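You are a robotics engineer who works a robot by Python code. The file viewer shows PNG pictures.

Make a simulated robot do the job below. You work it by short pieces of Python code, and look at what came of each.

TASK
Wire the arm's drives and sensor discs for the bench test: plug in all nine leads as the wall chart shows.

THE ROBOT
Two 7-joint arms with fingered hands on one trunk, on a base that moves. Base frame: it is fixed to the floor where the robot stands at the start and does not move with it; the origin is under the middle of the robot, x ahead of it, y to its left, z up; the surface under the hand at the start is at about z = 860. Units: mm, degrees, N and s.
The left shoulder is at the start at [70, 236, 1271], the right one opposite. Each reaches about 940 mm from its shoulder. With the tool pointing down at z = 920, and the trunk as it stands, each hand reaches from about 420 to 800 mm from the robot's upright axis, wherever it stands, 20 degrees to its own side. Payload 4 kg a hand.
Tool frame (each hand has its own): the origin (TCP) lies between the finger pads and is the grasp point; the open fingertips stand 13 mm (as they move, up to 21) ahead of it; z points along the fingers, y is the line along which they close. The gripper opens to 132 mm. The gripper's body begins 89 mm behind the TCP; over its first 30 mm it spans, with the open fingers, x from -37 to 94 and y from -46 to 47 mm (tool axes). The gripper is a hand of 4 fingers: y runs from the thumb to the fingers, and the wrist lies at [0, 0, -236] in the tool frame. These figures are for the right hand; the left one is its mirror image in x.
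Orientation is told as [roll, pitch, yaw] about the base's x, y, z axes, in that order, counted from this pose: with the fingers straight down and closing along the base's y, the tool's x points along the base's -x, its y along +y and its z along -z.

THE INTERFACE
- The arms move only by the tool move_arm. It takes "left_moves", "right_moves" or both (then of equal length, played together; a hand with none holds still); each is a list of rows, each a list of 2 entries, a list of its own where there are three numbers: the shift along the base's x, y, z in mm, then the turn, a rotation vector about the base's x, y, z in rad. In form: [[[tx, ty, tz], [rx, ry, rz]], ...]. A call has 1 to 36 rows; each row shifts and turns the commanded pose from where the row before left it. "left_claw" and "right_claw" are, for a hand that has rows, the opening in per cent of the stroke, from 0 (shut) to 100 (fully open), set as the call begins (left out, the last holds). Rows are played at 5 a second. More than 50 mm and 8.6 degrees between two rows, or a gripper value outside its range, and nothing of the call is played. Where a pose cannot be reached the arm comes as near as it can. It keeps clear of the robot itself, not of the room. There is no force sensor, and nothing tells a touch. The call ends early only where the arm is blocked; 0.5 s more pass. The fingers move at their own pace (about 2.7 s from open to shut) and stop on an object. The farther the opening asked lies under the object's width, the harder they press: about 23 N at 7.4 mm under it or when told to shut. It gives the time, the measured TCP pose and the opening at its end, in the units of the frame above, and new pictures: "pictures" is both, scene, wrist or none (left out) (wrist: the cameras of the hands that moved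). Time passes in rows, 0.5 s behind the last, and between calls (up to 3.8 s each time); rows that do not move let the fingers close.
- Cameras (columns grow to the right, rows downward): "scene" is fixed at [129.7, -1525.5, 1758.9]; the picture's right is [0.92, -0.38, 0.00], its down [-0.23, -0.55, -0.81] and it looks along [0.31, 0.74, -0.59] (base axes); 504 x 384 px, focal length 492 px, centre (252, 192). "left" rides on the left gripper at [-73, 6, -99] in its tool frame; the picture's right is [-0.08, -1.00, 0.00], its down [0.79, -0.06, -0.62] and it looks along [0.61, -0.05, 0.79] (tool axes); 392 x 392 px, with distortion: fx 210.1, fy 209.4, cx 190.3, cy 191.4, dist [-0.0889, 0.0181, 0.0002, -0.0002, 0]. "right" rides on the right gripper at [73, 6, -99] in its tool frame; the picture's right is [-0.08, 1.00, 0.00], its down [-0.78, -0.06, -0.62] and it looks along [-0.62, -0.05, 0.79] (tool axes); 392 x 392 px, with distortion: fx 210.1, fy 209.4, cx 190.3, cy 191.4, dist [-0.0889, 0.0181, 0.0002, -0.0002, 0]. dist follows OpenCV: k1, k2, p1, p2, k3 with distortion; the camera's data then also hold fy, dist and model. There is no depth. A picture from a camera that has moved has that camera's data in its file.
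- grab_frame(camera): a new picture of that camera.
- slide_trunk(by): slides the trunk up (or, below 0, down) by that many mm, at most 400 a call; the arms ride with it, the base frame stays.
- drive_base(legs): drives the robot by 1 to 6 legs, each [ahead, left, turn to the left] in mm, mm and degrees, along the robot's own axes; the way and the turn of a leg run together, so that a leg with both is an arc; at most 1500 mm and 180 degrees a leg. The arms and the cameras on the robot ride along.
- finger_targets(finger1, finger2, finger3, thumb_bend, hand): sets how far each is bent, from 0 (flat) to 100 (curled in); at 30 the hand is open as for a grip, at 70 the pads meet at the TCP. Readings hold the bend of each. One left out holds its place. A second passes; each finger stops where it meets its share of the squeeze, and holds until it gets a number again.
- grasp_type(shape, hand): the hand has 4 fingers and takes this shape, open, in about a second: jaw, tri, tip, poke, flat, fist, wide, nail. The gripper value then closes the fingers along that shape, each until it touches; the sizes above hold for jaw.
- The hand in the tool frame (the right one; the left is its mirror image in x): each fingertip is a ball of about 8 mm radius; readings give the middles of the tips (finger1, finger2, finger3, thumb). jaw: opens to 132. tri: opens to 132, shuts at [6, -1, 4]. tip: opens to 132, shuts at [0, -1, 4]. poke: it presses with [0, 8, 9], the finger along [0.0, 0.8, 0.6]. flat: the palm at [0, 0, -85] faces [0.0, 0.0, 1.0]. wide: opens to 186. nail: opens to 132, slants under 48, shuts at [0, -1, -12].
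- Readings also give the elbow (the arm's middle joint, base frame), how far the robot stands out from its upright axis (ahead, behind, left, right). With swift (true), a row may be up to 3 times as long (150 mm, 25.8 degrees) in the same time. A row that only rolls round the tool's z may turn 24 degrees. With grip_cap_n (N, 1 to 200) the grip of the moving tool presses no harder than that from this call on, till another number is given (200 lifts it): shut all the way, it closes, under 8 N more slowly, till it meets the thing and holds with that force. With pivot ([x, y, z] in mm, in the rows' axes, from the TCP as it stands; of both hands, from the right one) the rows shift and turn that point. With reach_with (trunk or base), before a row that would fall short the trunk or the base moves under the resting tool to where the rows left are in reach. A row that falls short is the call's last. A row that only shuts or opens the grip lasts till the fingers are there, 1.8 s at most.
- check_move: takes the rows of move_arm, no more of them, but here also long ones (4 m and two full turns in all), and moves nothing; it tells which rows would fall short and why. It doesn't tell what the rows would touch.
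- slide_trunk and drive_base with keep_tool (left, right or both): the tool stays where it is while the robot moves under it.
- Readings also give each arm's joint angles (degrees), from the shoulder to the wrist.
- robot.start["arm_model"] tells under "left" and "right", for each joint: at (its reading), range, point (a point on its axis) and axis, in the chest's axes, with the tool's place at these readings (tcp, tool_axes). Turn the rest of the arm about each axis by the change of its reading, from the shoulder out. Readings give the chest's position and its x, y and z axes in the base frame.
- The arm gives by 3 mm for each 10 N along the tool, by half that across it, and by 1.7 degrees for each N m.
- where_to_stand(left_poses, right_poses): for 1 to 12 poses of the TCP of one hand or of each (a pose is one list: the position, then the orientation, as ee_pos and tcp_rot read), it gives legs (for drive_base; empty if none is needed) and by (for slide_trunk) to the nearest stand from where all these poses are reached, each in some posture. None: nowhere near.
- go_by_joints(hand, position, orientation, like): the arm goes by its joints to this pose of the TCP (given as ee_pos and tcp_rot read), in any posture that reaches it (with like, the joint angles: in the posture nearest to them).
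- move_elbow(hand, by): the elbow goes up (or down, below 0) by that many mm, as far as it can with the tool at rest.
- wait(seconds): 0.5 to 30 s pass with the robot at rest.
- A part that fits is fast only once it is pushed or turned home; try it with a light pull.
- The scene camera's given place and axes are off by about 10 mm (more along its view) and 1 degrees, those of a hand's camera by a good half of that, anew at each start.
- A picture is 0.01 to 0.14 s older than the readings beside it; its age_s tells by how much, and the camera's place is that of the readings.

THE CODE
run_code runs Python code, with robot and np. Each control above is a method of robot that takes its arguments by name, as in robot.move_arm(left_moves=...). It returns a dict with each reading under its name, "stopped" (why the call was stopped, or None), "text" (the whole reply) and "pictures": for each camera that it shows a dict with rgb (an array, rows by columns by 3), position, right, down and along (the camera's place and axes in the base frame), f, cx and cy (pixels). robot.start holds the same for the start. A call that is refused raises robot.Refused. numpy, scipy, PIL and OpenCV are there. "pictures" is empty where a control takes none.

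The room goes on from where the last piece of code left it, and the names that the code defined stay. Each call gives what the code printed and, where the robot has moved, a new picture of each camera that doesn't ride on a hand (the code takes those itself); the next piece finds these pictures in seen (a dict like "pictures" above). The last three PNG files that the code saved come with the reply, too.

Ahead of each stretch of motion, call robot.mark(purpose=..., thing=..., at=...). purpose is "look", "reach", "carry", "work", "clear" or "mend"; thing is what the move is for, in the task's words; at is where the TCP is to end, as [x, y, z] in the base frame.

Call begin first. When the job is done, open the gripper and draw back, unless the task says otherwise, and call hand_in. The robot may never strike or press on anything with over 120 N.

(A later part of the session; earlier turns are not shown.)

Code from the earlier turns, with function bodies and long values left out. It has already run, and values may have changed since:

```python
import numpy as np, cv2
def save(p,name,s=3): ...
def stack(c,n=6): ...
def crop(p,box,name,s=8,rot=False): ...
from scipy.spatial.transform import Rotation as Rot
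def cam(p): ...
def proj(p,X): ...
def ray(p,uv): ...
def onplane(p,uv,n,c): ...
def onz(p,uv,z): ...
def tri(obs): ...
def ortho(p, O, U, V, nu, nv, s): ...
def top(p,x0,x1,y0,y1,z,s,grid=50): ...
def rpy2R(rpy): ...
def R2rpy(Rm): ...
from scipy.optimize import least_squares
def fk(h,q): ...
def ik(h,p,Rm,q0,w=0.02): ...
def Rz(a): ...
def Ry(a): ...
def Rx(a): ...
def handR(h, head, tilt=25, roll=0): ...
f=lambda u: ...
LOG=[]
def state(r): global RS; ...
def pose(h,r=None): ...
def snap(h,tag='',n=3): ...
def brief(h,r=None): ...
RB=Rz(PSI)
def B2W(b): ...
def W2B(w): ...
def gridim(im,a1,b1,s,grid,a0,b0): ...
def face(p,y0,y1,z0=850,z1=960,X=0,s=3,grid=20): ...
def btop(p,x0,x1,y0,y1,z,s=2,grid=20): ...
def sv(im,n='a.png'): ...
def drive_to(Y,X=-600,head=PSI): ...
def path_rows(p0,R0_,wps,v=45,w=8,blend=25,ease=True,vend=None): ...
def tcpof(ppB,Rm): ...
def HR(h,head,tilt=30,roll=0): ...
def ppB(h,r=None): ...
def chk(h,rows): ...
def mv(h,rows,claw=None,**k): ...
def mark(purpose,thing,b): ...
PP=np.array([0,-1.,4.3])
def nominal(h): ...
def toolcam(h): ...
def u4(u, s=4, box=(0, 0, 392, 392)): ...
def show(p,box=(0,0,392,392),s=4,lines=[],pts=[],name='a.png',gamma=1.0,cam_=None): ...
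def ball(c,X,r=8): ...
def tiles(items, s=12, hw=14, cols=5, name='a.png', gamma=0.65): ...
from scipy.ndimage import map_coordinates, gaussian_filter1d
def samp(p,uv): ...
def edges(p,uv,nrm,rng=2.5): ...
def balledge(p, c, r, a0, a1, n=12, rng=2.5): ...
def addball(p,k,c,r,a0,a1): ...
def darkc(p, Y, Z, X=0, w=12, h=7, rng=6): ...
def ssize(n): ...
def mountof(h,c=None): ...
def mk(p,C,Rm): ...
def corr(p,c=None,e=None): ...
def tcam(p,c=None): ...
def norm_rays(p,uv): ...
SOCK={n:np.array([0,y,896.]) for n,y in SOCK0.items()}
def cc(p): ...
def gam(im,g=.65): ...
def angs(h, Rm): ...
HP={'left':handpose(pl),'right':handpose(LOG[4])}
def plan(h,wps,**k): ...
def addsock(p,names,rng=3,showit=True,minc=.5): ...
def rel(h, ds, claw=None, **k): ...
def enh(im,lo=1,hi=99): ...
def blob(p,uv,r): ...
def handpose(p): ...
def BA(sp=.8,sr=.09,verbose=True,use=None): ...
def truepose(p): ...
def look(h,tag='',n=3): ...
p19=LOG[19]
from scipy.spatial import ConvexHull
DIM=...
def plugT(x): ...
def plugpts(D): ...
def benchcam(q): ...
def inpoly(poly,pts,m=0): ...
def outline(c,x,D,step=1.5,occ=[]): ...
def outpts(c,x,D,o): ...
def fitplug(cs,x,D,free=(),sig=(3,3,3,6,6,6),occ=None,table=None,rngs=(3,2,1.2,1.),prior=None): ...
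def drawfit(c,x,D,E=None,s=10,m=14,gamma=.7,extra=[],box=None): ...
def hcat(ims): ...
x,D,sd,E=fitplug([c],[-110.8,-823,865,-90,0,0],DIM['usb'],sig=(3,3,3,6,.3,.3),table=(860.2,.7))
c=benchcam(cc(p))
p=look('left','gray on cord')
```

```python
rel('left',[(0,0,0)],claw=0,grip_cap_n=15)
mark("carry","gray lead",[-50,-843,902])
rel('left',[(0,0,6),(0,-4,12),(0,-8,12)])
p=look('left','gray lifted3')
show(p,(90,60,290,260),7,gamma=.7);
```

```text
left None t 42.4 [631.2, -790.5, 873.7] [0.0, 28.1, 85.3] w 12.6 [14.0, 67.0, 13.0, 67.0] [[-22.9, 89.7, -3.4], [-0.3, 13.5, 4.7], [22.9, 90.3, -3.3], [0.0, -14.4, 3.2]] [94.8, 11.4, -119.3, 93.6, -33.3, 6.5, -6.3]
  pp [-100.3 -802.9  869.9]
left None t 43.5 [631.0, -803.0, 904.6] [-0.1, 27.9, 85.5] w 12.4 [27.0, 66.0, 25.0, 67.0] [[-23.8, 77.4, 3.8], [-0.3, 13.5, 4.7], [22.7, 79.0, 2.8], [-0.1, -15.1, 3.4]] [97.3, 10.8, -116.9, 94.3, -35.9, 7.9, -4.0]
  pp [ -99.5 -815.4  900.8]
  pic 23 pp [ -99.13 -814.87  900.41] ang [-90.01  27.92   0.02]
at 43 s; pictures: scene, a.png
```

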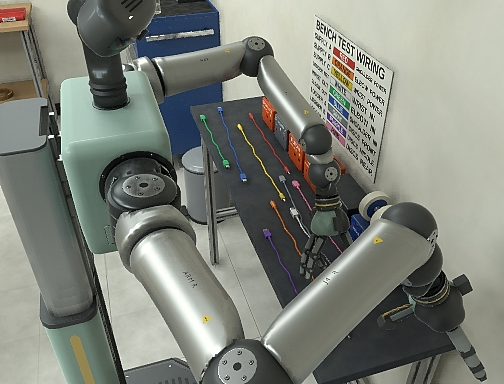

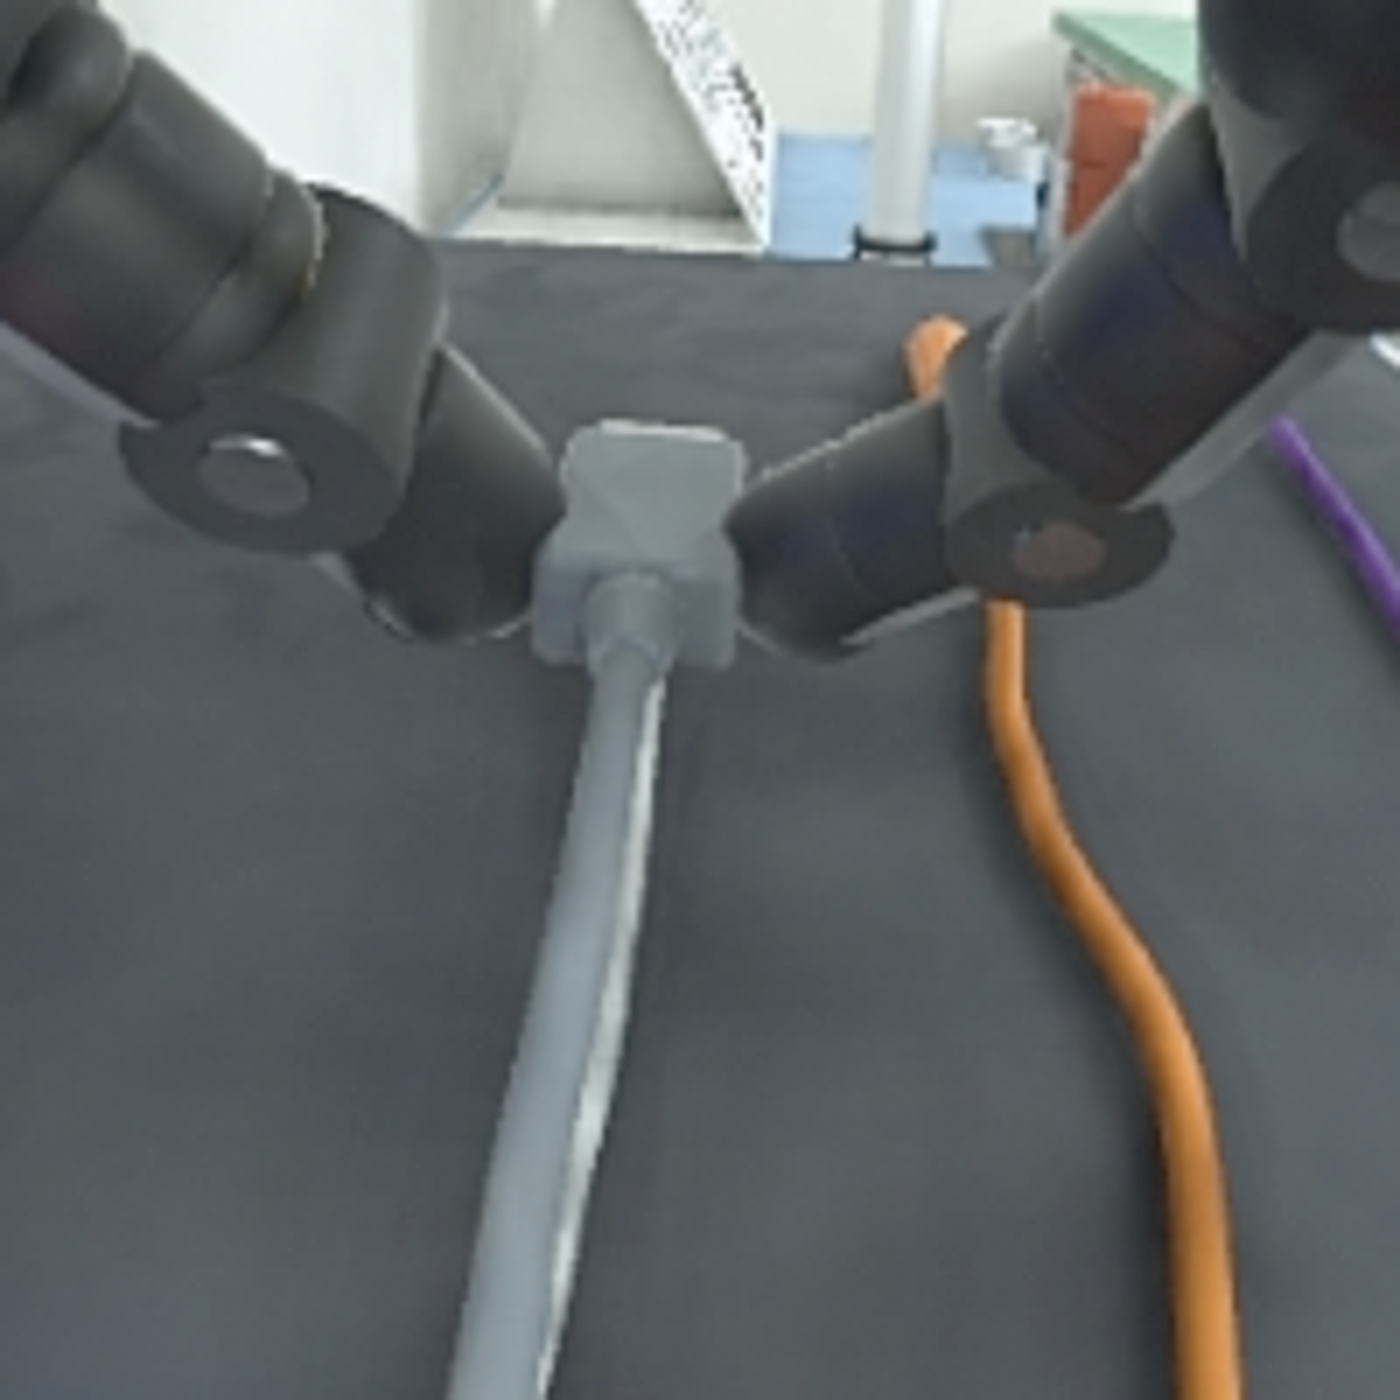

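```python
mv('left',plan('left',[([-105,-856,904],HR('left',-45,28)),([-85,-852,903],HR('left',-12,28)),([-47,-843.5,902],HR('left',0,28))],v=25,w=7.5))
p=look('left','gray at FRONT')
show(p,(130,130,260,240),10,gamma=.7);
```

```text
left None t 46.8 [679.5, -839.0, 903.8] [-0.2, 28.1, 175.4] w 12.3 [27.0, 66.0, 26.0, 67.0] [[-23.8, 77.4, 3.8], [-0.3, 13.5, 4.7], [22.9, 77.9, 2.5], [-0.1, -15.1, 3.4]] [90.4, -14.5, -105.6, 75.7, -75.2, -24.0, 90.6]
  pp [ -47.3 -844.5  900. ]
  pic 24 pp [ -47.4  -844.26  900.64] ang [ 0.   28.07  0.21]
at 47 s; pictures: scene, a.png
```

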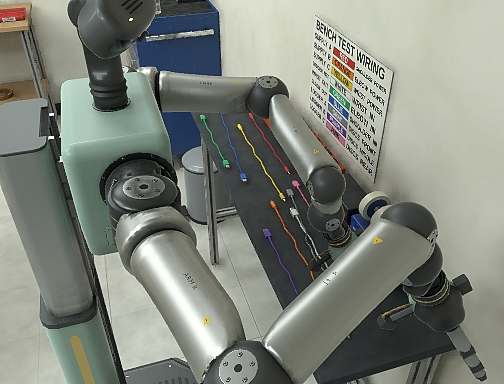

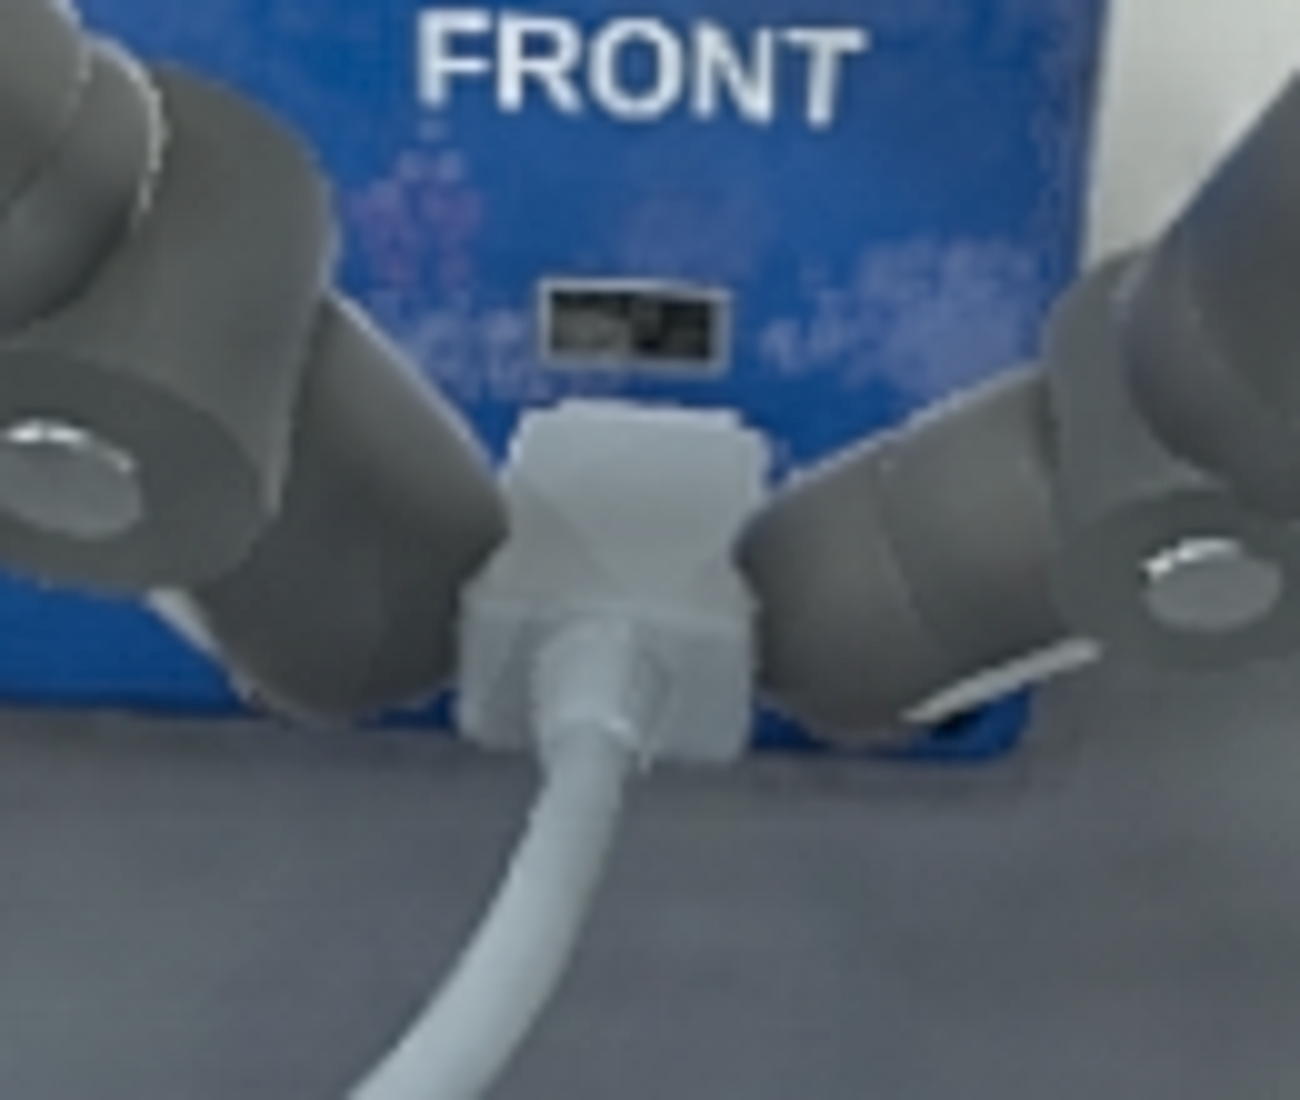

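```python
RIM={'usb':(13.9,6.4),'rj':(13.6,9.9)}
def kind(n): return 'dc' if (n.startswith('SUP') or n.endswith('_P')) else ('rj' if n=='NET' or n.endswith(('IN','OUT')) else 'usb')
def rimfit(c,n,rng=4,sides='tblr'):
    # bright rim of a socket in the rectified face (c: bench-frame camera); returns offset (dY,dZ), size
    X,Y,Z=SOCK[n]; w,h=RIM[kind(n)]; s=10; m=rng+12
    im=ortho(c,[X,Y+m,Z+m],[0,-1,0],[0,0,-1],2*m,2*m,s).astype(np.float32); g=im.min(2)
    T=np.zeros((int((h+4)*s)//2*2+1,int((w+4)*s)//2*2+1),np.float32); cy,cx=T.shape[0]//2,T.shape[1]//2
    a,b=int(w*s/2),int(h*s/2); T[cy-b:cy+b+1,cx-a:cx+a+1]=-.4; cv2.rectangle(T,(cx-a,cy-b),(cx+a,cy+b),1,9); T=cv2.GaussianBlur(T,(0,0),3)
    cc_=cv2.matchTemplate(g,T,cv2.TM_CCOEFF_NORMED); yy,xx=np.mgrid[:cc_.shape[0],:cc_.shape[1]]; cc_[(abs(xx+cx-m*s)>rng*s)|(abs(yy+cy-m*s)>rng*s)]=-1
    j,i=np.unravel_index(cc_.argmax(),cc_.shape); j+=cy; i+=cx
    def pk(v,k):
        v=gaussian_filter1d(v,2); k=k-8+int(v[k-8:k+9].argmax()); d=v[k-1]-2*v[k]+v[k+1]; return k+(np.clip(.5*(v[k-1]-v[k+1])/d,-1,1) if d<0 else 0)
    col=g[j-b+12:j+b-11].mean(0); row=g[:,i-a+12:i+a-11].mean(1)
    l,r,t,bo=pk(col,i-a),pk(col,i+a),pk(row,j-b),pk(row,j+b)
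    return np.array([m-(l+r)/2/s,m-(t+bo)/2/s]),np.array([(r-l)/s,(bo-t)/s]),float(cc_.max())
for i,ns in [(19,['FRONT','REAR']),(13,['REAR']),(6,['B','C']),(24,['FRONT','REAR'])]:
    for n in ns: print(i,n,[np.round(a,2) for a in rimfit(benchcam(cc(LOG[i])),n)])
def pinchocc(c,x,D,ppb):
    t,Rm=plugT(x); px=(Rm.T@(ppb-t))[0]; out=[]
    for sy in(-1,1):
        P_=np.array([[px+a,sy*(D['W']/2+b),D['H']/2+z] for a in(-5,9) for b in(-2,3) for z in(-.5,1)]); u=proj(c,t+P_@Rm.T); out.append(u[ConvexHull(u).vertices])
    return out
def pp_of(p): tp,Rt=truepose(p); return W2B(tp+Rt@PP)
def heldfit(p,k,ahead=18,below=2,head=None,pitch=0,sig=(1.5,2,1.5,5,2,4),draw=True,box=None):
    c=benchcam(cc(p)); pb=pp_of(p); hd=angs(p['hand'],truepose(p)[1])[0] if head is None else head
    x0=np.r_[pb+Rz(hd)@[ahead,0,-below],hd,pitch,0]
    x,D,sd,E=fitplug([c],x0,DIM[k],sig=sig,occ=[pinchocc(c,x0,DIM[k],pb)],rngs=(3,2,1.5,1.2))
    t,Rm=plugT(x); tip=t+Rm[:,0]*D['l']
    print(' plug',x.round(2),'sd',sd.round(2),'| from pp',(Rz(-hd)@(t-pb)).round(2),'tip',tip.round(2))
    return x,tip,drawfit(c,x,D,E[0],10,box=box)
for i in (22,23,24): x,tip,im=heldfit(LOG[i],'usb',box=(150,140,240,230)); sv(im,'f%d.png'%(i%3))
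```

```text
19 FRONT [array([0.18, 0.03]), array([13.6 ,  6.16]), np.float64(0.63)]
19 REAR [array([-0.04,  0.1 ]), array([14.24,  6.5 ]), np.float64(0.88)]
13 REAR [array([-0.07,  0.06]), array([13.86,  6.35]), np.float64(0.86)]
6 B [array([ 0.12, -0.07]), array([13.86,  6.35]), np.float64(0.92)]
6 C [array([0.17, 0.01]), array([13.73,  6.4 ]), np.float64(0.89)]
24 FRONT [array([ 0.9, -0.5]), array([13.8 ,  6.36]), np.float64(0.72)]
24 REAR [array([ 0.49, -0.52]), array([14.05,  6.38]), np.float64(0.83)]
 plug [-101.26 -821.76  868.89  -90.04    1.13    3.74] sd [0.24 1.02 0.45 0.78 0.61 1.27] | from pp [17.97 -1.58 -2.34] tip [-101.26 -830.46  869.06]
 plug [-100.36 -832.14  899.24  -88.93   -0.54    4.4 ] sd [0.39 0.97 0.42 0.89 0.9  1.73] | from pp [17.27 -1.22 -1.17] tip [-100.19 -840.84  899.16]
 plug [ -28.34 -845.74  899.3    -0.06   -0.23    1.7 ] sd [1.13 0.33 0.45 1.   1.55 1.4 ] | from pp [19.07 -1.47 -1.34] tip [ -19.64 -845.74  899.26]
at 47 s; pictures: f1.png, f2.png, f0.png
```

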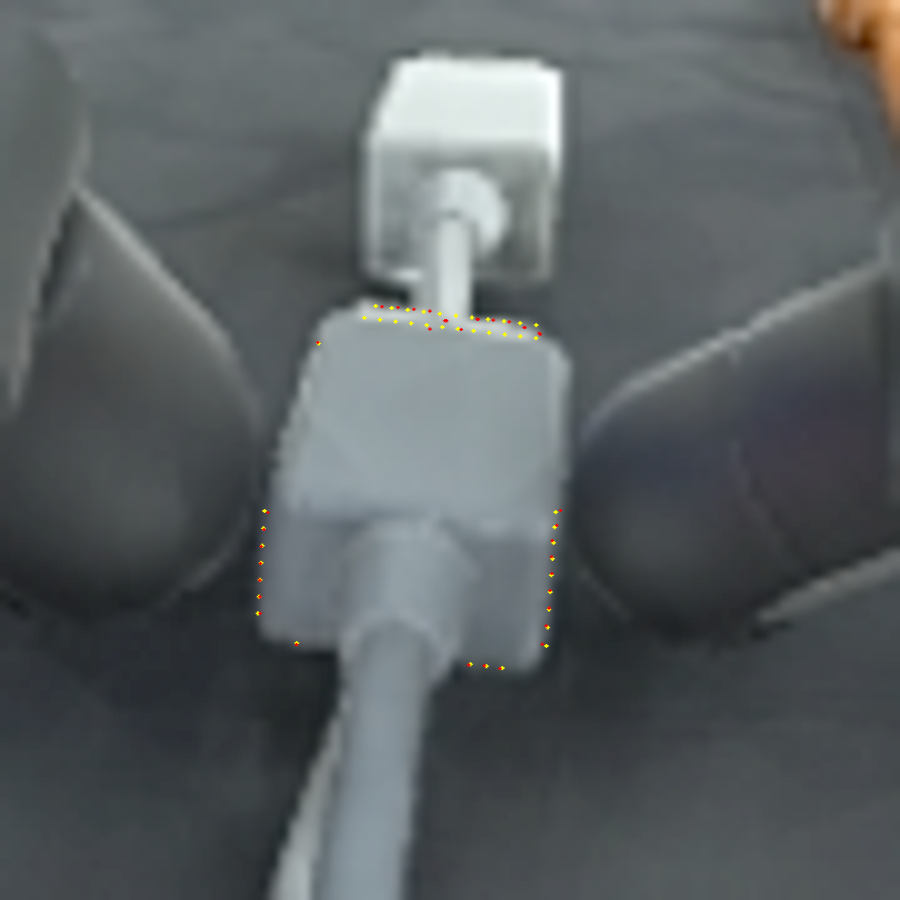

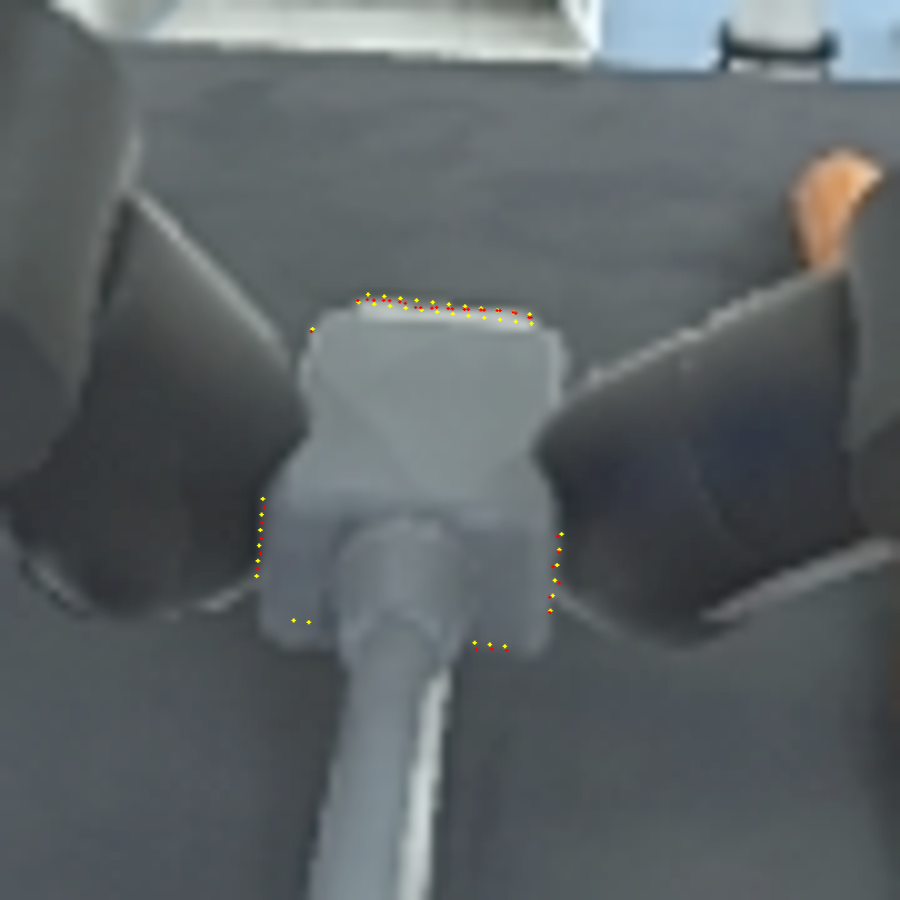

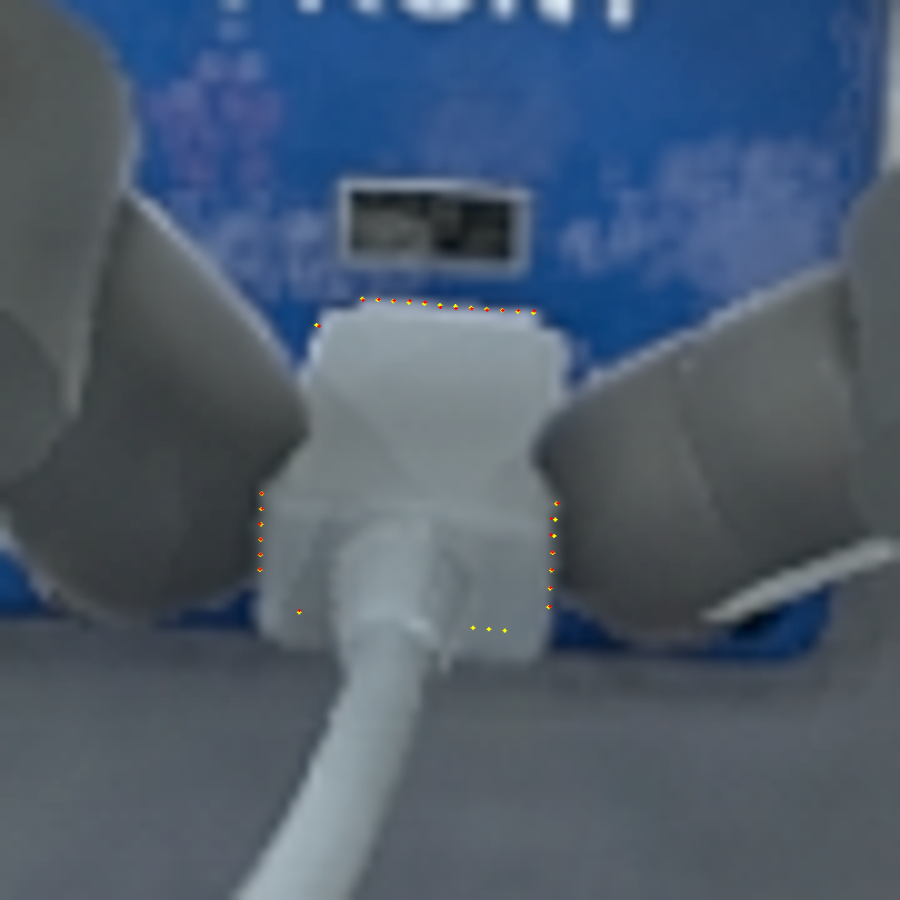

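```python
def segs(D):
    L,W,H,l,w,h,ch,r=[D[k] for k in ('L','W','H','l','w','h','ch','rho')]; a=W/2-r; b=H/2-r; xr=-L+r
    S={}
    if D.get('round'): return S
    for n,sy in (('L',1),('R',-1)):
        S['side'+n]=([xr,sy*a,-b+.3],[xr,sy*a,b-.3],r,[0,sy,0])
        S['bot'+n]=([xr,sy*4.7,-b],[xr,sy*(a-.3),-b],r,[0,0,-1])
        S['top'+n]=([-1.5,sy*a,b],[-6.5,sy*a,b],r,[0,sy,0])
        S['tip'+n]=([l-ch,sy*.5,h/2],[l-ch,sy*(w/2-1),h/2],0,[0,0,1]) if False else ([l-ch*.6,sy*.5,h/2-ch*.25],[l-ch*.6,sy*(w/2-1.2),h/2-ch*.25],0,[0,0,1])
        S['fr'+n]=([-r,sy*1,b],[-r,sy*(a-.5),b],r,[0,0,1])
    return S
def segpts(c,x,sg,n=9):
    t,Rm=plugT(x); a,b,r,o=sg; X=t+np.linspace(a,b,n)@Rm.T; u=proj(c,X); d=u[-1]-u[0]; nr=np.array([d[1],-d[0]])/np.linalg.norm(d)
    nr*=np.sign(nr@(proj(c,X[0]+Rm@np.array(o,float))[0]-u[0])); dep=(X-c['position'])@c['along']
    return u+np.outer(r*208/dep,nr),nr
def segedge(c,u,nr,rg,off=0):
    t=np.arange(-rg-.7,rg+.71,.1)+off; S=samp(c,u[:,None,:]+t[None,:,None]*nr[None,None,:]).mean(0)
    g=np.linalg.norm(gaussian_filter1d(S,3,axis=0,order=1),axis=1)*10; ok=np.zeros(len(t),bool); ok[7:-7]=True; ok[1:-1]&=(g[1:-1]>=g[2:])&(g[1:-1]>=g[:-2])
    if not ok.any(): return 0,0
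    k=np.argmax(g*ok*np.exp(-((t-off)/rg)**2*.5)); return t[k],g[k]
def fit2(c,x,D,sig,skip=(),prior=None,rngs=(3,1.6,1.),man={}):
    x=np.array(x,float); x0=x.copy() if prior is None else np.array(prior,float); S={k:v for k,v in segs(D).items() if k not in skip and k[:-1] not in skip}
    for it_,rg in enumerate(rngs):
        M={}
        for k,sg in S.items():
            u,nr=segpts(c,x,sg)
            if k in man: M[k]=(np.array(man[k],float),nr,30); continue
            if k[:2]=='fr' and it_==0: continue
            t,g=segedge(c,u,nr,min(rg,.8) if k[:2]=='fr' else rg)
            if g>1.5: M[k]=(u.mean(0)+t*nr,nr,g)
        def res(v): return np.r_[(v-x0)/np.array(sig),[(segpts(c,v,S[k],3)[0].mean(0)-m)@nr/(.15+.8/g+(.15 if k[:2]=='fr' else 0)) for k,(m,nr,g) in M.items()]]
        s=least_squares(res,x,loss='soft_l1',f_scale=1.5); x=s.x
    rs={k:round(float((segpts(c,x,S[k],3)[0].mean(0)-m)@nr),2) for k,(m,nr,g) in M.items()}
    return x,np.sqrt(np.diag(np.linalg.inv(s.jac.T@s.jac))),M,rs
def heldfit(p,k,ahead=18,below=2,yaw=0,pitch=1.5,lat=-1.,sig=(1.2,2,1.5,5,3,4),box=(150,140,240,230),skip=(),man={},s=10,x0=None,gamma=.7):
    c=benchcam(cc(p)); pb=pp_of(p); hd=angs(p['hand'],truepose(p)[1])[0]; D=DIM[k]
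    if x0 is None: x0=np.r_[pb+Rz(hd)@[ahead,lat,-below],hd+yaw,pitch,0]
    if abs(hd)>45: sig=(sig[1],sig[0])+tuple(sig[2:])
    x,sd,M,rs=fit2(c,x0,D,sig,skip,man={n:u4(u,s,box) for n,u in man.items()})
    t,Rm=plugT(x); tip=t+Rm[:,0]*D['l']
    print(' plug',x.round(2),'sd',sd.round(2),'| from pp',(Rz(-hd)@(t-pb)).round(2),'tip',tip.round(2)); print('  ',rs)
    return x,tip,show(c,box,s,lines=[segpts(c,x,sg)[0] for sg in segs(D).values()],pts=[m for m,_,_ in M.values()],name=None,gamma=gamma)
ims=[heldfit(LOG[i],'usb',s=8)[2] for i in (23,24)]; sv(hcat(ims))
for i in (8,9): heldfit(LOG[i],'usb',ahead=17.5,below=6.2,pitch=0)
```

```text
plug [-100.35 -833.24  898.41  -89.26    1.65   -1.75] sd [0.14 0.59 0.26 0.36 0.41 1.05] | from pp [18.37 -1.21 -2.01] tip [-100.23 -841.94  898.66]
   {'sideL': 0.04, 'botL': -0.1, 'topL': -0.09, 'tipL': -0.3, 'frL': 0.3, 'sideR': 0.06, 'botR': 0.24, 'topR': -0.11, 'tipR': 0.09, 'frR': 0.68}
 plug [ -28.9  -845.72  898.66   -0.02    2.55    0.15] sd [0.57 0.13 0.26 0.34 0.36 0.84] | from pp [18.5  -1.45 -1.98] tip [ -20.21 -845.72  899.05]
   {'sideL': 0.06, 'botL': -0.04, 'topL': -0.08, 'tipL': -0.17, 'frL': 0.71, 'sideR': 0.07, 'botR': 0.07, 'topR': -0.1, 'tipR': 0.07, 'frR': 0.17}
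 plug [ -76.51 -701.4   865.77  -89.88   -0.04   -0.83] sd [0.13 0.57 0.27 0.34 0.32 0.78] | from pp [17.42  0.69 -6.4 ] tip [ -76.49 -710.1   865.77]
   {'sideL': 0.01, 'botL': 0.0, 'topL': -0.09, 'tipL': -0.05, 'frL': 0.54, 'sideR': 0.01, 'botR': 0.05, 'topR': -0.08, 'tipR': -0.06, 'frR': 0.51}
 plug [ -76.45 -702.05  865.46  -90.31    0.19    1.11] sd [0.12 0.55 0.27 0.33 0.35 0.84] | from pp [17.46 -0.4  -6.03] tip [ -76.5  -710.75  865.49]
   {'sideL': -0.01, 'botL': 0.09, 'topL': -0.05, 'tipL': 0.08, 'frL': 0.45, 'sideR': -0.02, 'botR': -0.04, 'topR': -0.04, 'tipR': -0.25, 'frR': 0.31}
at 47 s; pictures: a.png
```

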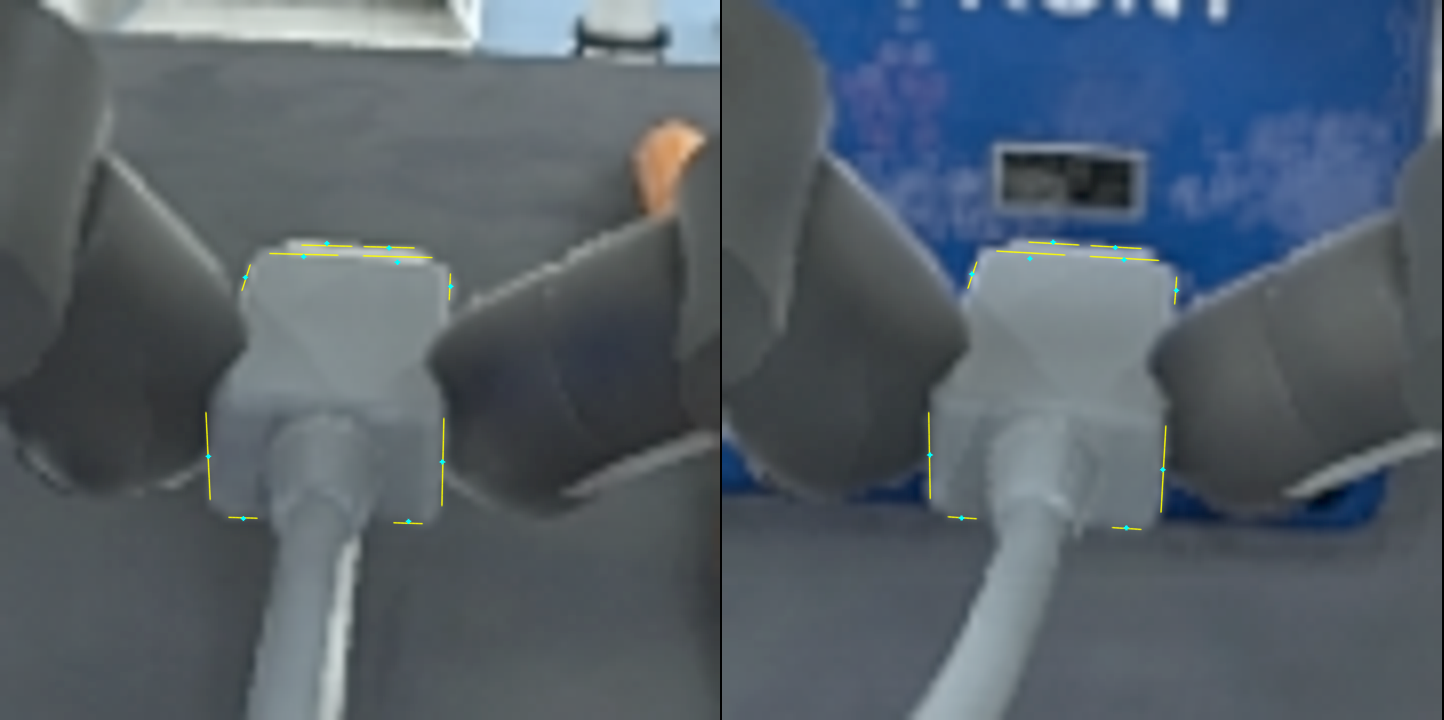

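```python
def align(p,x,tip,target,want=(0,0,0),v=12,w=4,useroll=True):
    # rows that bring the held plug's tip to target (bench frame) with the wanted heading, pitch, roll
    tp,Rt=truepose(p); _,Rp=plugT(x); _,Rw=plugT([0,0,0,want[0],want[1],want[2] if useroll else x[5]])
    dR=RB@Rw@Rp.T@RB.T; tp2=B2W(target)+dR@(tp-B2W(tip))
    print(' tip shift',(np.array(target)-tip).round(2),'turn',Rot.from_matrix(Rw@Rp.T).as_rotvec(degrees=True).round(2))
    return path_rows(tp,Rt,[(tp2,dR@Rt)],v=v,w=w)
x,tip,im=heldfit(LOG[24],'usb')
mark("work","gray lead",[-20,-843,902])
mv('left',align(LOG[24],x,tip,[-1.2-5,-842.6,899.55]))
p=look('left','gray FRONT near',5)
x,tip,im=heldfit(p,'usb',pitch=0); 
c=benchcam(cc(p)); print(rimfit(c,'FRONT'),rimfit(c,'REAR'))
sv(hcat([im,gam(face(cc(p),-863,-823,880,920,X=-1.2,s=20,grid=5))]))
```

```text
plug [ -28.9  -845.72  898.66   -0.02    2.55    0.15] sd [0.57 0.13 0.26 0.34 0.36 0.84] | from pp [18.5  -1.45 -1.98] tip [ -20.21 -845.72  899.05]
   {'sideL': 0.06, 'botL': -0.04, 'topL': -0.08, 'tipL': -0.17, 'frL': 0.71, 'sideR': 0.07, 'botR': 0.07, 'topR': -0.1, 'tipR': 0.07, 'frR': 0.17}
 tip shift [14.01  3.12  0.5 ] turn [-0.15  2.55  0.01]
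left None t 47.8 [693.2, -837.1, 906.4] [0.1, 25.4, 175.5] w 12.3 [27.0, 66.0, 26.0, 67.0] [[-23.8, 77.4, 3.8], [-0.3, 13.5, 4.7], [22.9, 77.9, 2.5], [-0.1, -15.1, 3.4]] [90.5, -13.6, -104.6, 72.3, -74.0, -20.6, 85.9]
  pp [ -34.  -841.5  902.5]
  pic 25 pp [ -33.55 -840.92  902.7 ] ang [-0.11 25.35 -0.07]
 plug [ -14.93 -842.25  899.78    0.22    0.1     1.5 ] sd [0.56 0.12 0.28 0.32 0.34 0.84] | from pp [18.62 -1.29 -2.92] tip [  -6.23 -842.21  899.79]
   {'sideL': 0.07, 'botL': -0.09, 'topL': 0.02, 'tipL': -0.05, 'frL': -0.73, 'sideR': 0.07, 'botR': 0.04, 'topR': 0.02, 'tipR': 0.14}
(array([ 1.14352264, -0.23130227]), array([13.64142535,  5.51455847]), 0.35124728083610535) (array([ 0.66423222, -0.36649175]), array([13.94501935,  6.3199507 ]), 0.8230835199356079)
at 48 s; pictures: scene, a.png
```

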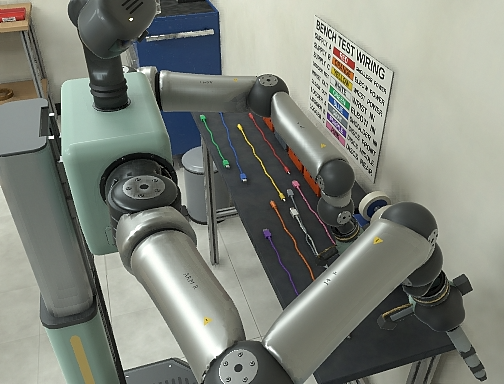

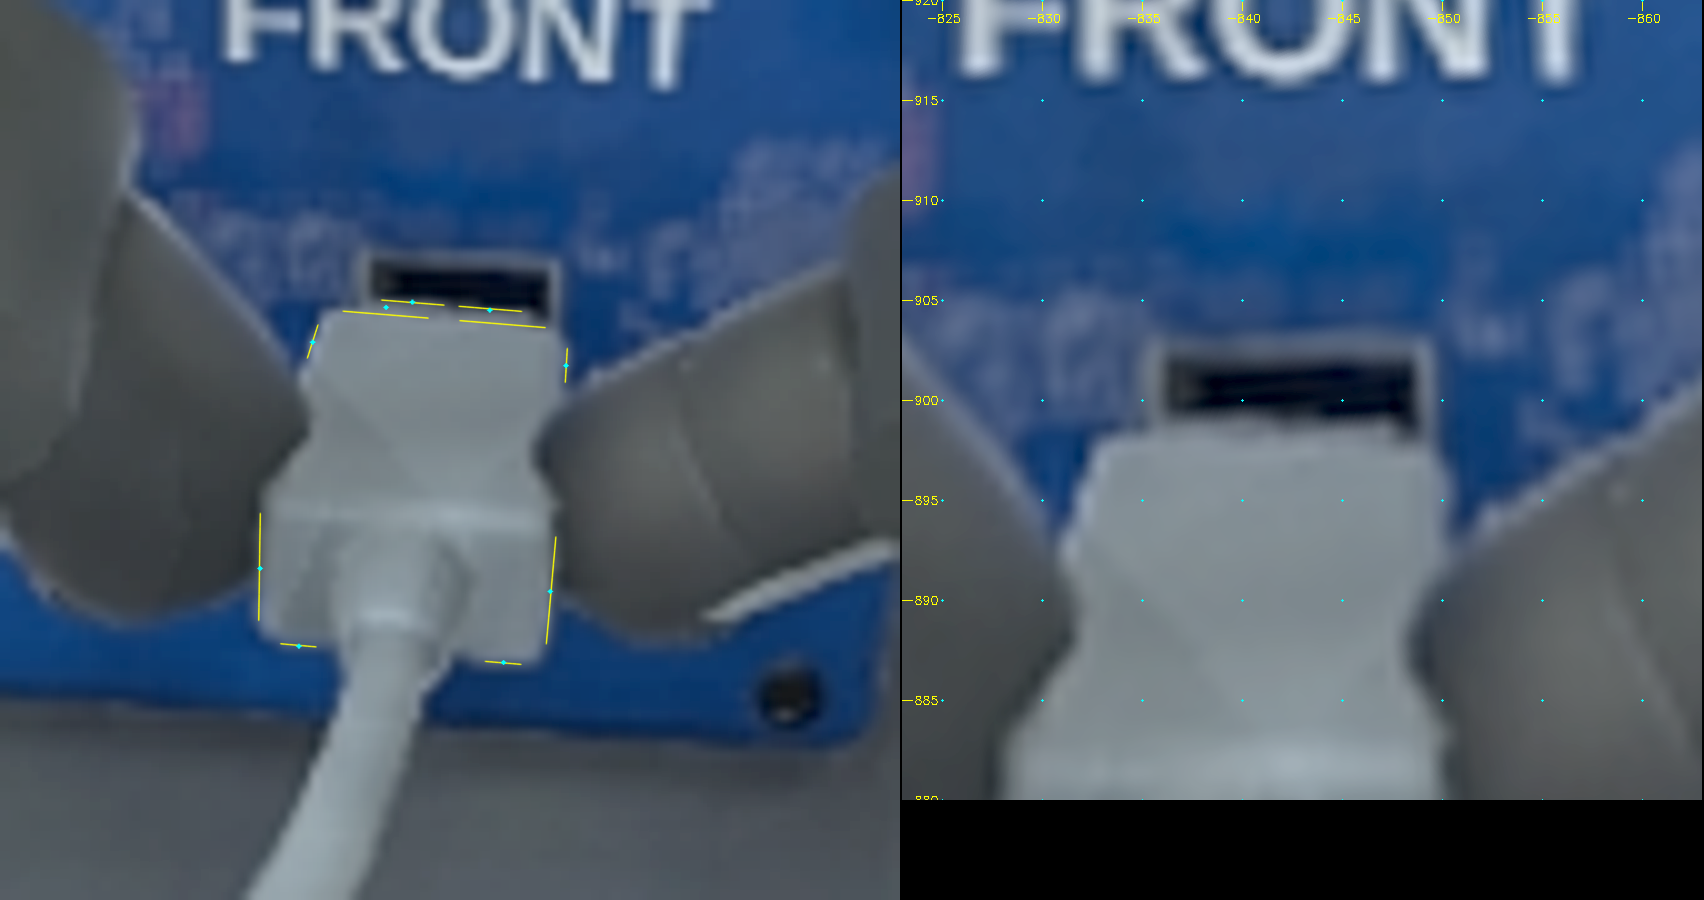

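```python
def gapof(p,k,n,**kw):
    x,tip,im=heldfit(p,k,**kw); print('  body-to-face gap (by readings)',round(SOCK[n][0]-x[0],2)); return x,tip,im
rel('left',[(3.5,-.15,-.2),(3,0,0),(3,0,0),(2.5,0,0),(2.5,0,0)])
p=look('left','gray FRONT in',5)
x,tip,im=gapof(p,'usb','FRONT',pitch=0,below=2.9,skip=('tip',))
sv(hcat([im,gam(face(cc(p),-863,-823,880,920,X=-1.2,s=20,grid=5))]))
```

```text
left None t 49.3 [703.4, -838.3, 906.7] [0.1, 25.2, 175.4] w 12.9 [27.0, 67.0, 26.0, 67.0] [[-23.8, 77.4, 3.8], [-0.3, 13.5, 4.7], [22.9, 77.9, 2.5], [0.6, -14.1, 3.0]] [91.2, -14.1, -106.0, 69.7, -72.1, -18.5, 83.8]
  pp [ -23.7 -841.9  902.8]
  pic 26 pp [ -23.12 -840.9   902.68] ang [-0.16 25.16 -0.11]
 plug [  -5.46 -841.96  899.4     1.84   -1.63    1.48] sd [0.6  0.13 0.32 0.35 0.78 0.84] | from pp [17.67 -1.01 -3.27] tip [   3.23 -841.68  899.15]
   {'sideL': -0.09, 'botL': 0.03, 'topL': 0.1, 'sideR': -0.1, 'botR': -0.02, 'topR': 0.11, 'frR': -0.05}
  body-to-face gap (by readings) 4.22
at 49 s; pictures: scene, a.png
```

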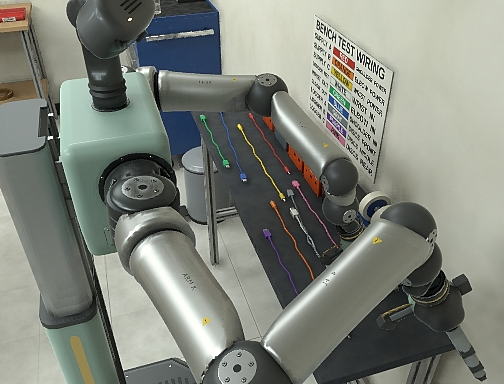

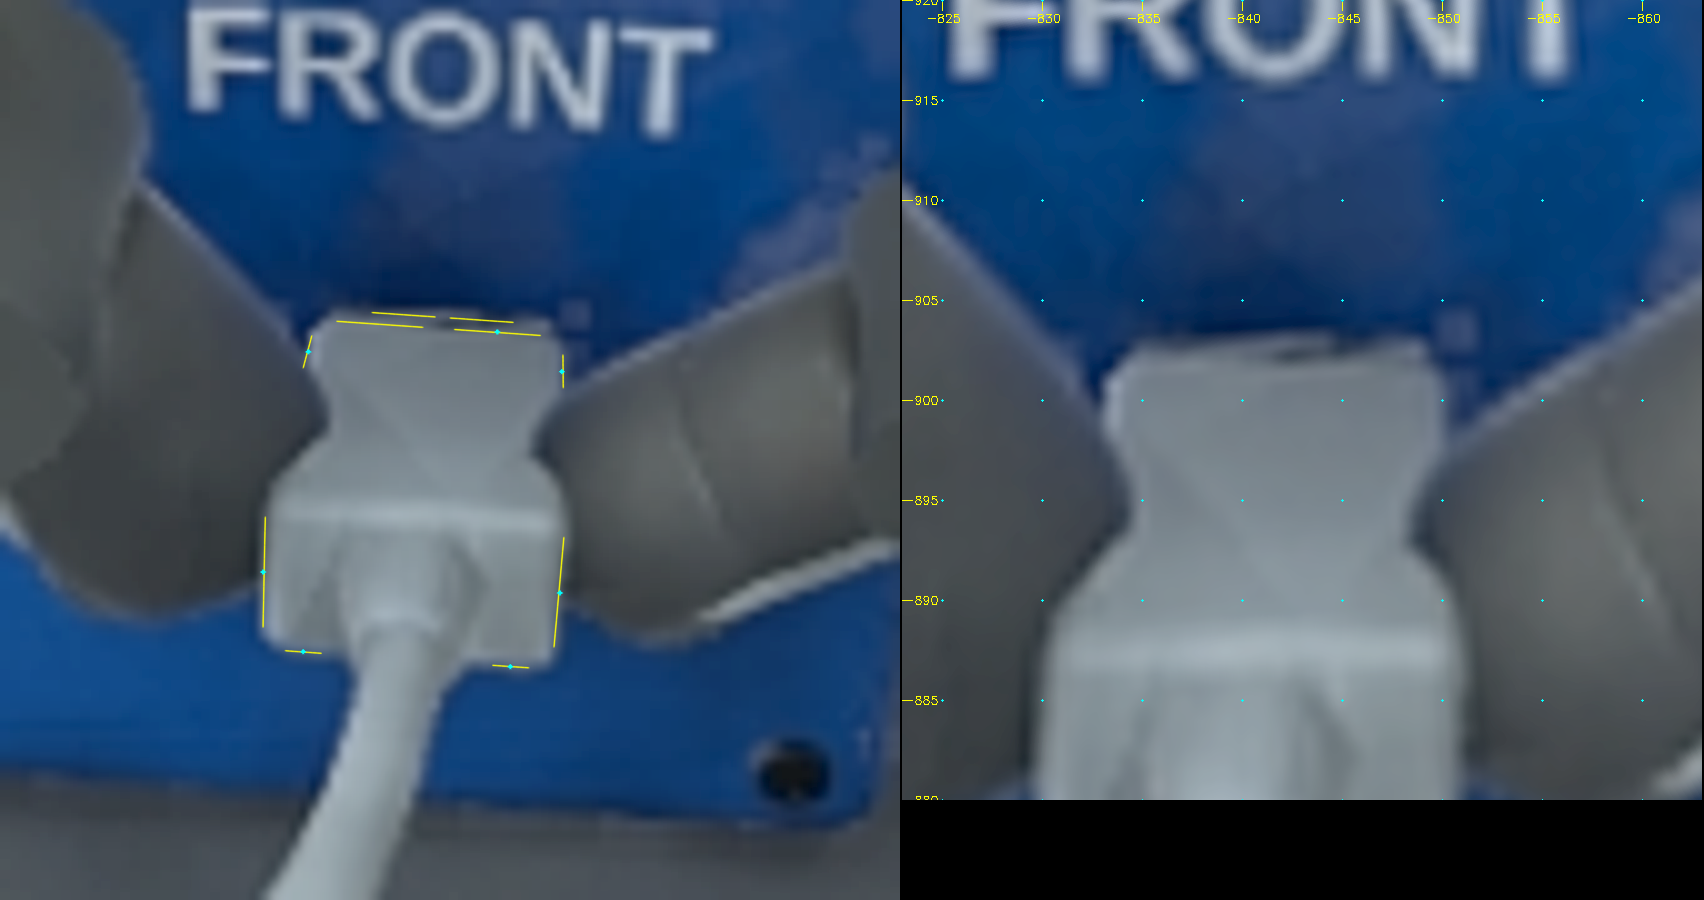

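```python
p=look('left','gray FRONT in b',8)
x,tip,im=gapof(p,'usb','FRONT',pitch=0,below=2.9,skip=('tip',))
sv(hcat([enh(show(LOG[25],(170,180,220,215),16,name=None)),enh(show(p,(170,180,220,215),16,name=None))]))
show(p,(0,0,392,392),3,gamma=.8,name='b.png');
```

```text
pic 27 pp [ -23.12 -840.9   902.68] ang [-0.16 25.16 -0.11]
 plug [  -5.36 -841.91  899.34    1.92   -1.63    1.51] sd [0.62 0.14 0.34 0.37 0.79 0.84] | from pp [17.76 -0.97 -3.34] tip [   3.33 -841.62  899.09]
   {'sideL': -0.1, 'botL': 0.03, 'topL': 0.13, 'sideR': -0.12, 'botR': -0.02, 'topR': 0.15, 'frR': -0.08}
  body-to-face gap (by readings) 4.12
at 49 s; pictures: a.png, b.png
```

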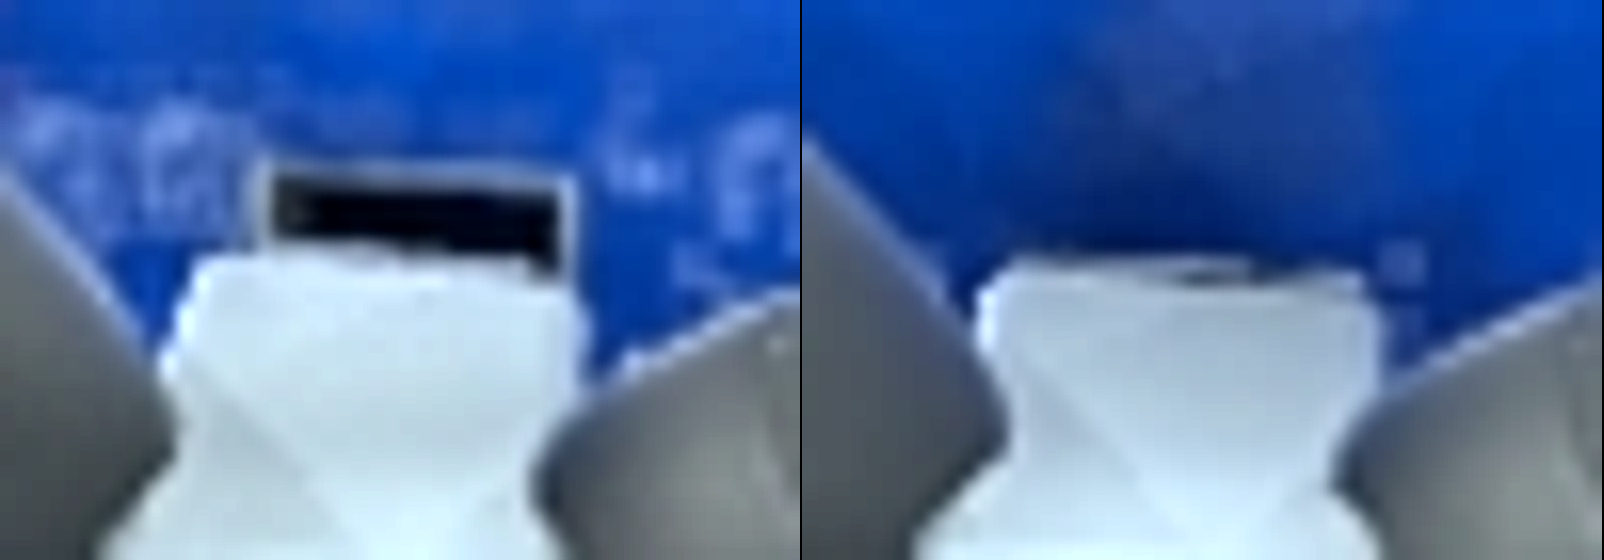

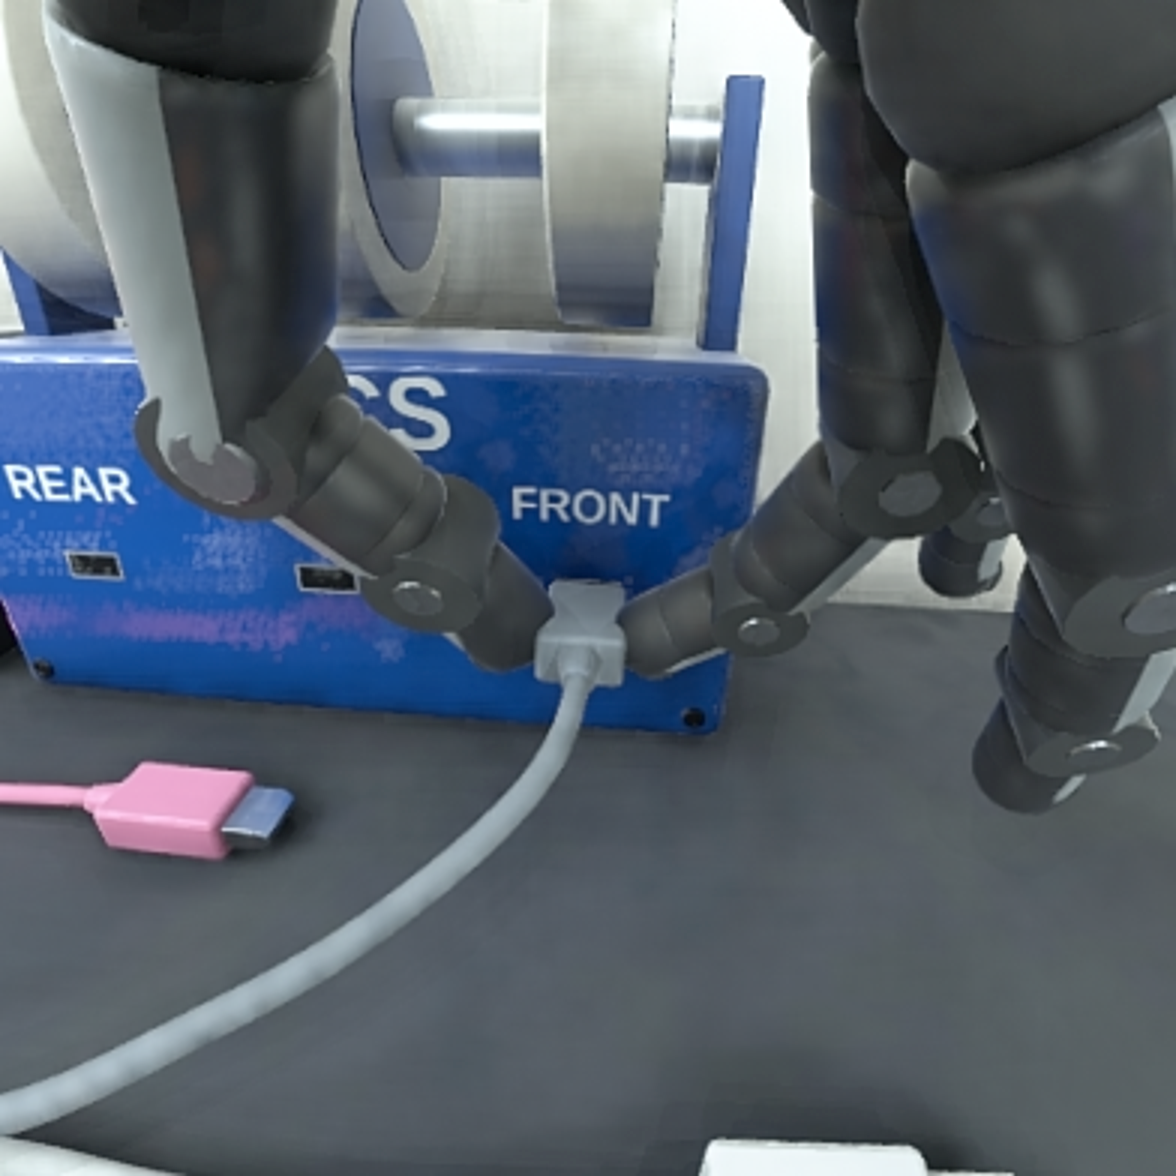

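```python
def locate(p,names):
    c=benchcam(cc(p)); o={n:rimfit(c,n) for n in names}; print({n:(v[0].round(2).tolist(),v[1].round(1).tolist(),round(v[2],2)) for n,v in o.items()}); return o
rel('left',[(1.3,0,0),(1.3,0,0)],claw=0,grip_cap_n=21)
p=look('left','gray FRONT in c',5)
x,tip,im=gapof(p,'usb','FRONT',pitch=0,below=2.9,skip=('tip',)); locate(LOG[27],['REAR']); locate(p,['REAR'])
sv(hcat([im,gam(face(cc(p),-863,-823,880,920,X=-1.2,s=20,grid=5))]))
```

```text
left None t 49.9 [704.6, -838.5, 907.8] [0.2, 25.2, 175.4] w 13.0 [27.0, 67.0, 26.0, 67.0] [[-23.8, 77.4, 3.8], [-0.3, 13.5, 4.7], [22.9, 77.9, 2.5], [-0.4, -13.3, 3.1]] [91.2, -14.2, -106.1, 69.2, -72.0, -18.3, 83.4]
  pp [ -22.5 -842.   903.9]
  pic 28 pp [ -21.55 -841.38  903.78] ang [-0.24 25.19 -0.14]
 plug [  -4.53 -842.42  899.93    2.36   -4.15    1.56] sd [0.64 0.12 0.36 0.35 0.91 0.82] | from pp [17.03 -0.97 -3.85] tip [   4.14 -842.07  899.3 ]
   {'sideL': -0.11, 'botL': 0.03, 'topL': 0.08, 'frL': 0.01, 'sideR': -0.12, 'botR': -0.01, 'topR': 0.1}
  body-to-face gap (by readings) 3.29
{'REAR': ([1.63, -0.65], [14.0, 6.4], 0.83)}
{'REAR': ([0.44, 0.83], [14.0, 6.3], 0.83)}
at 50 s; pictures: scene, a.png
```

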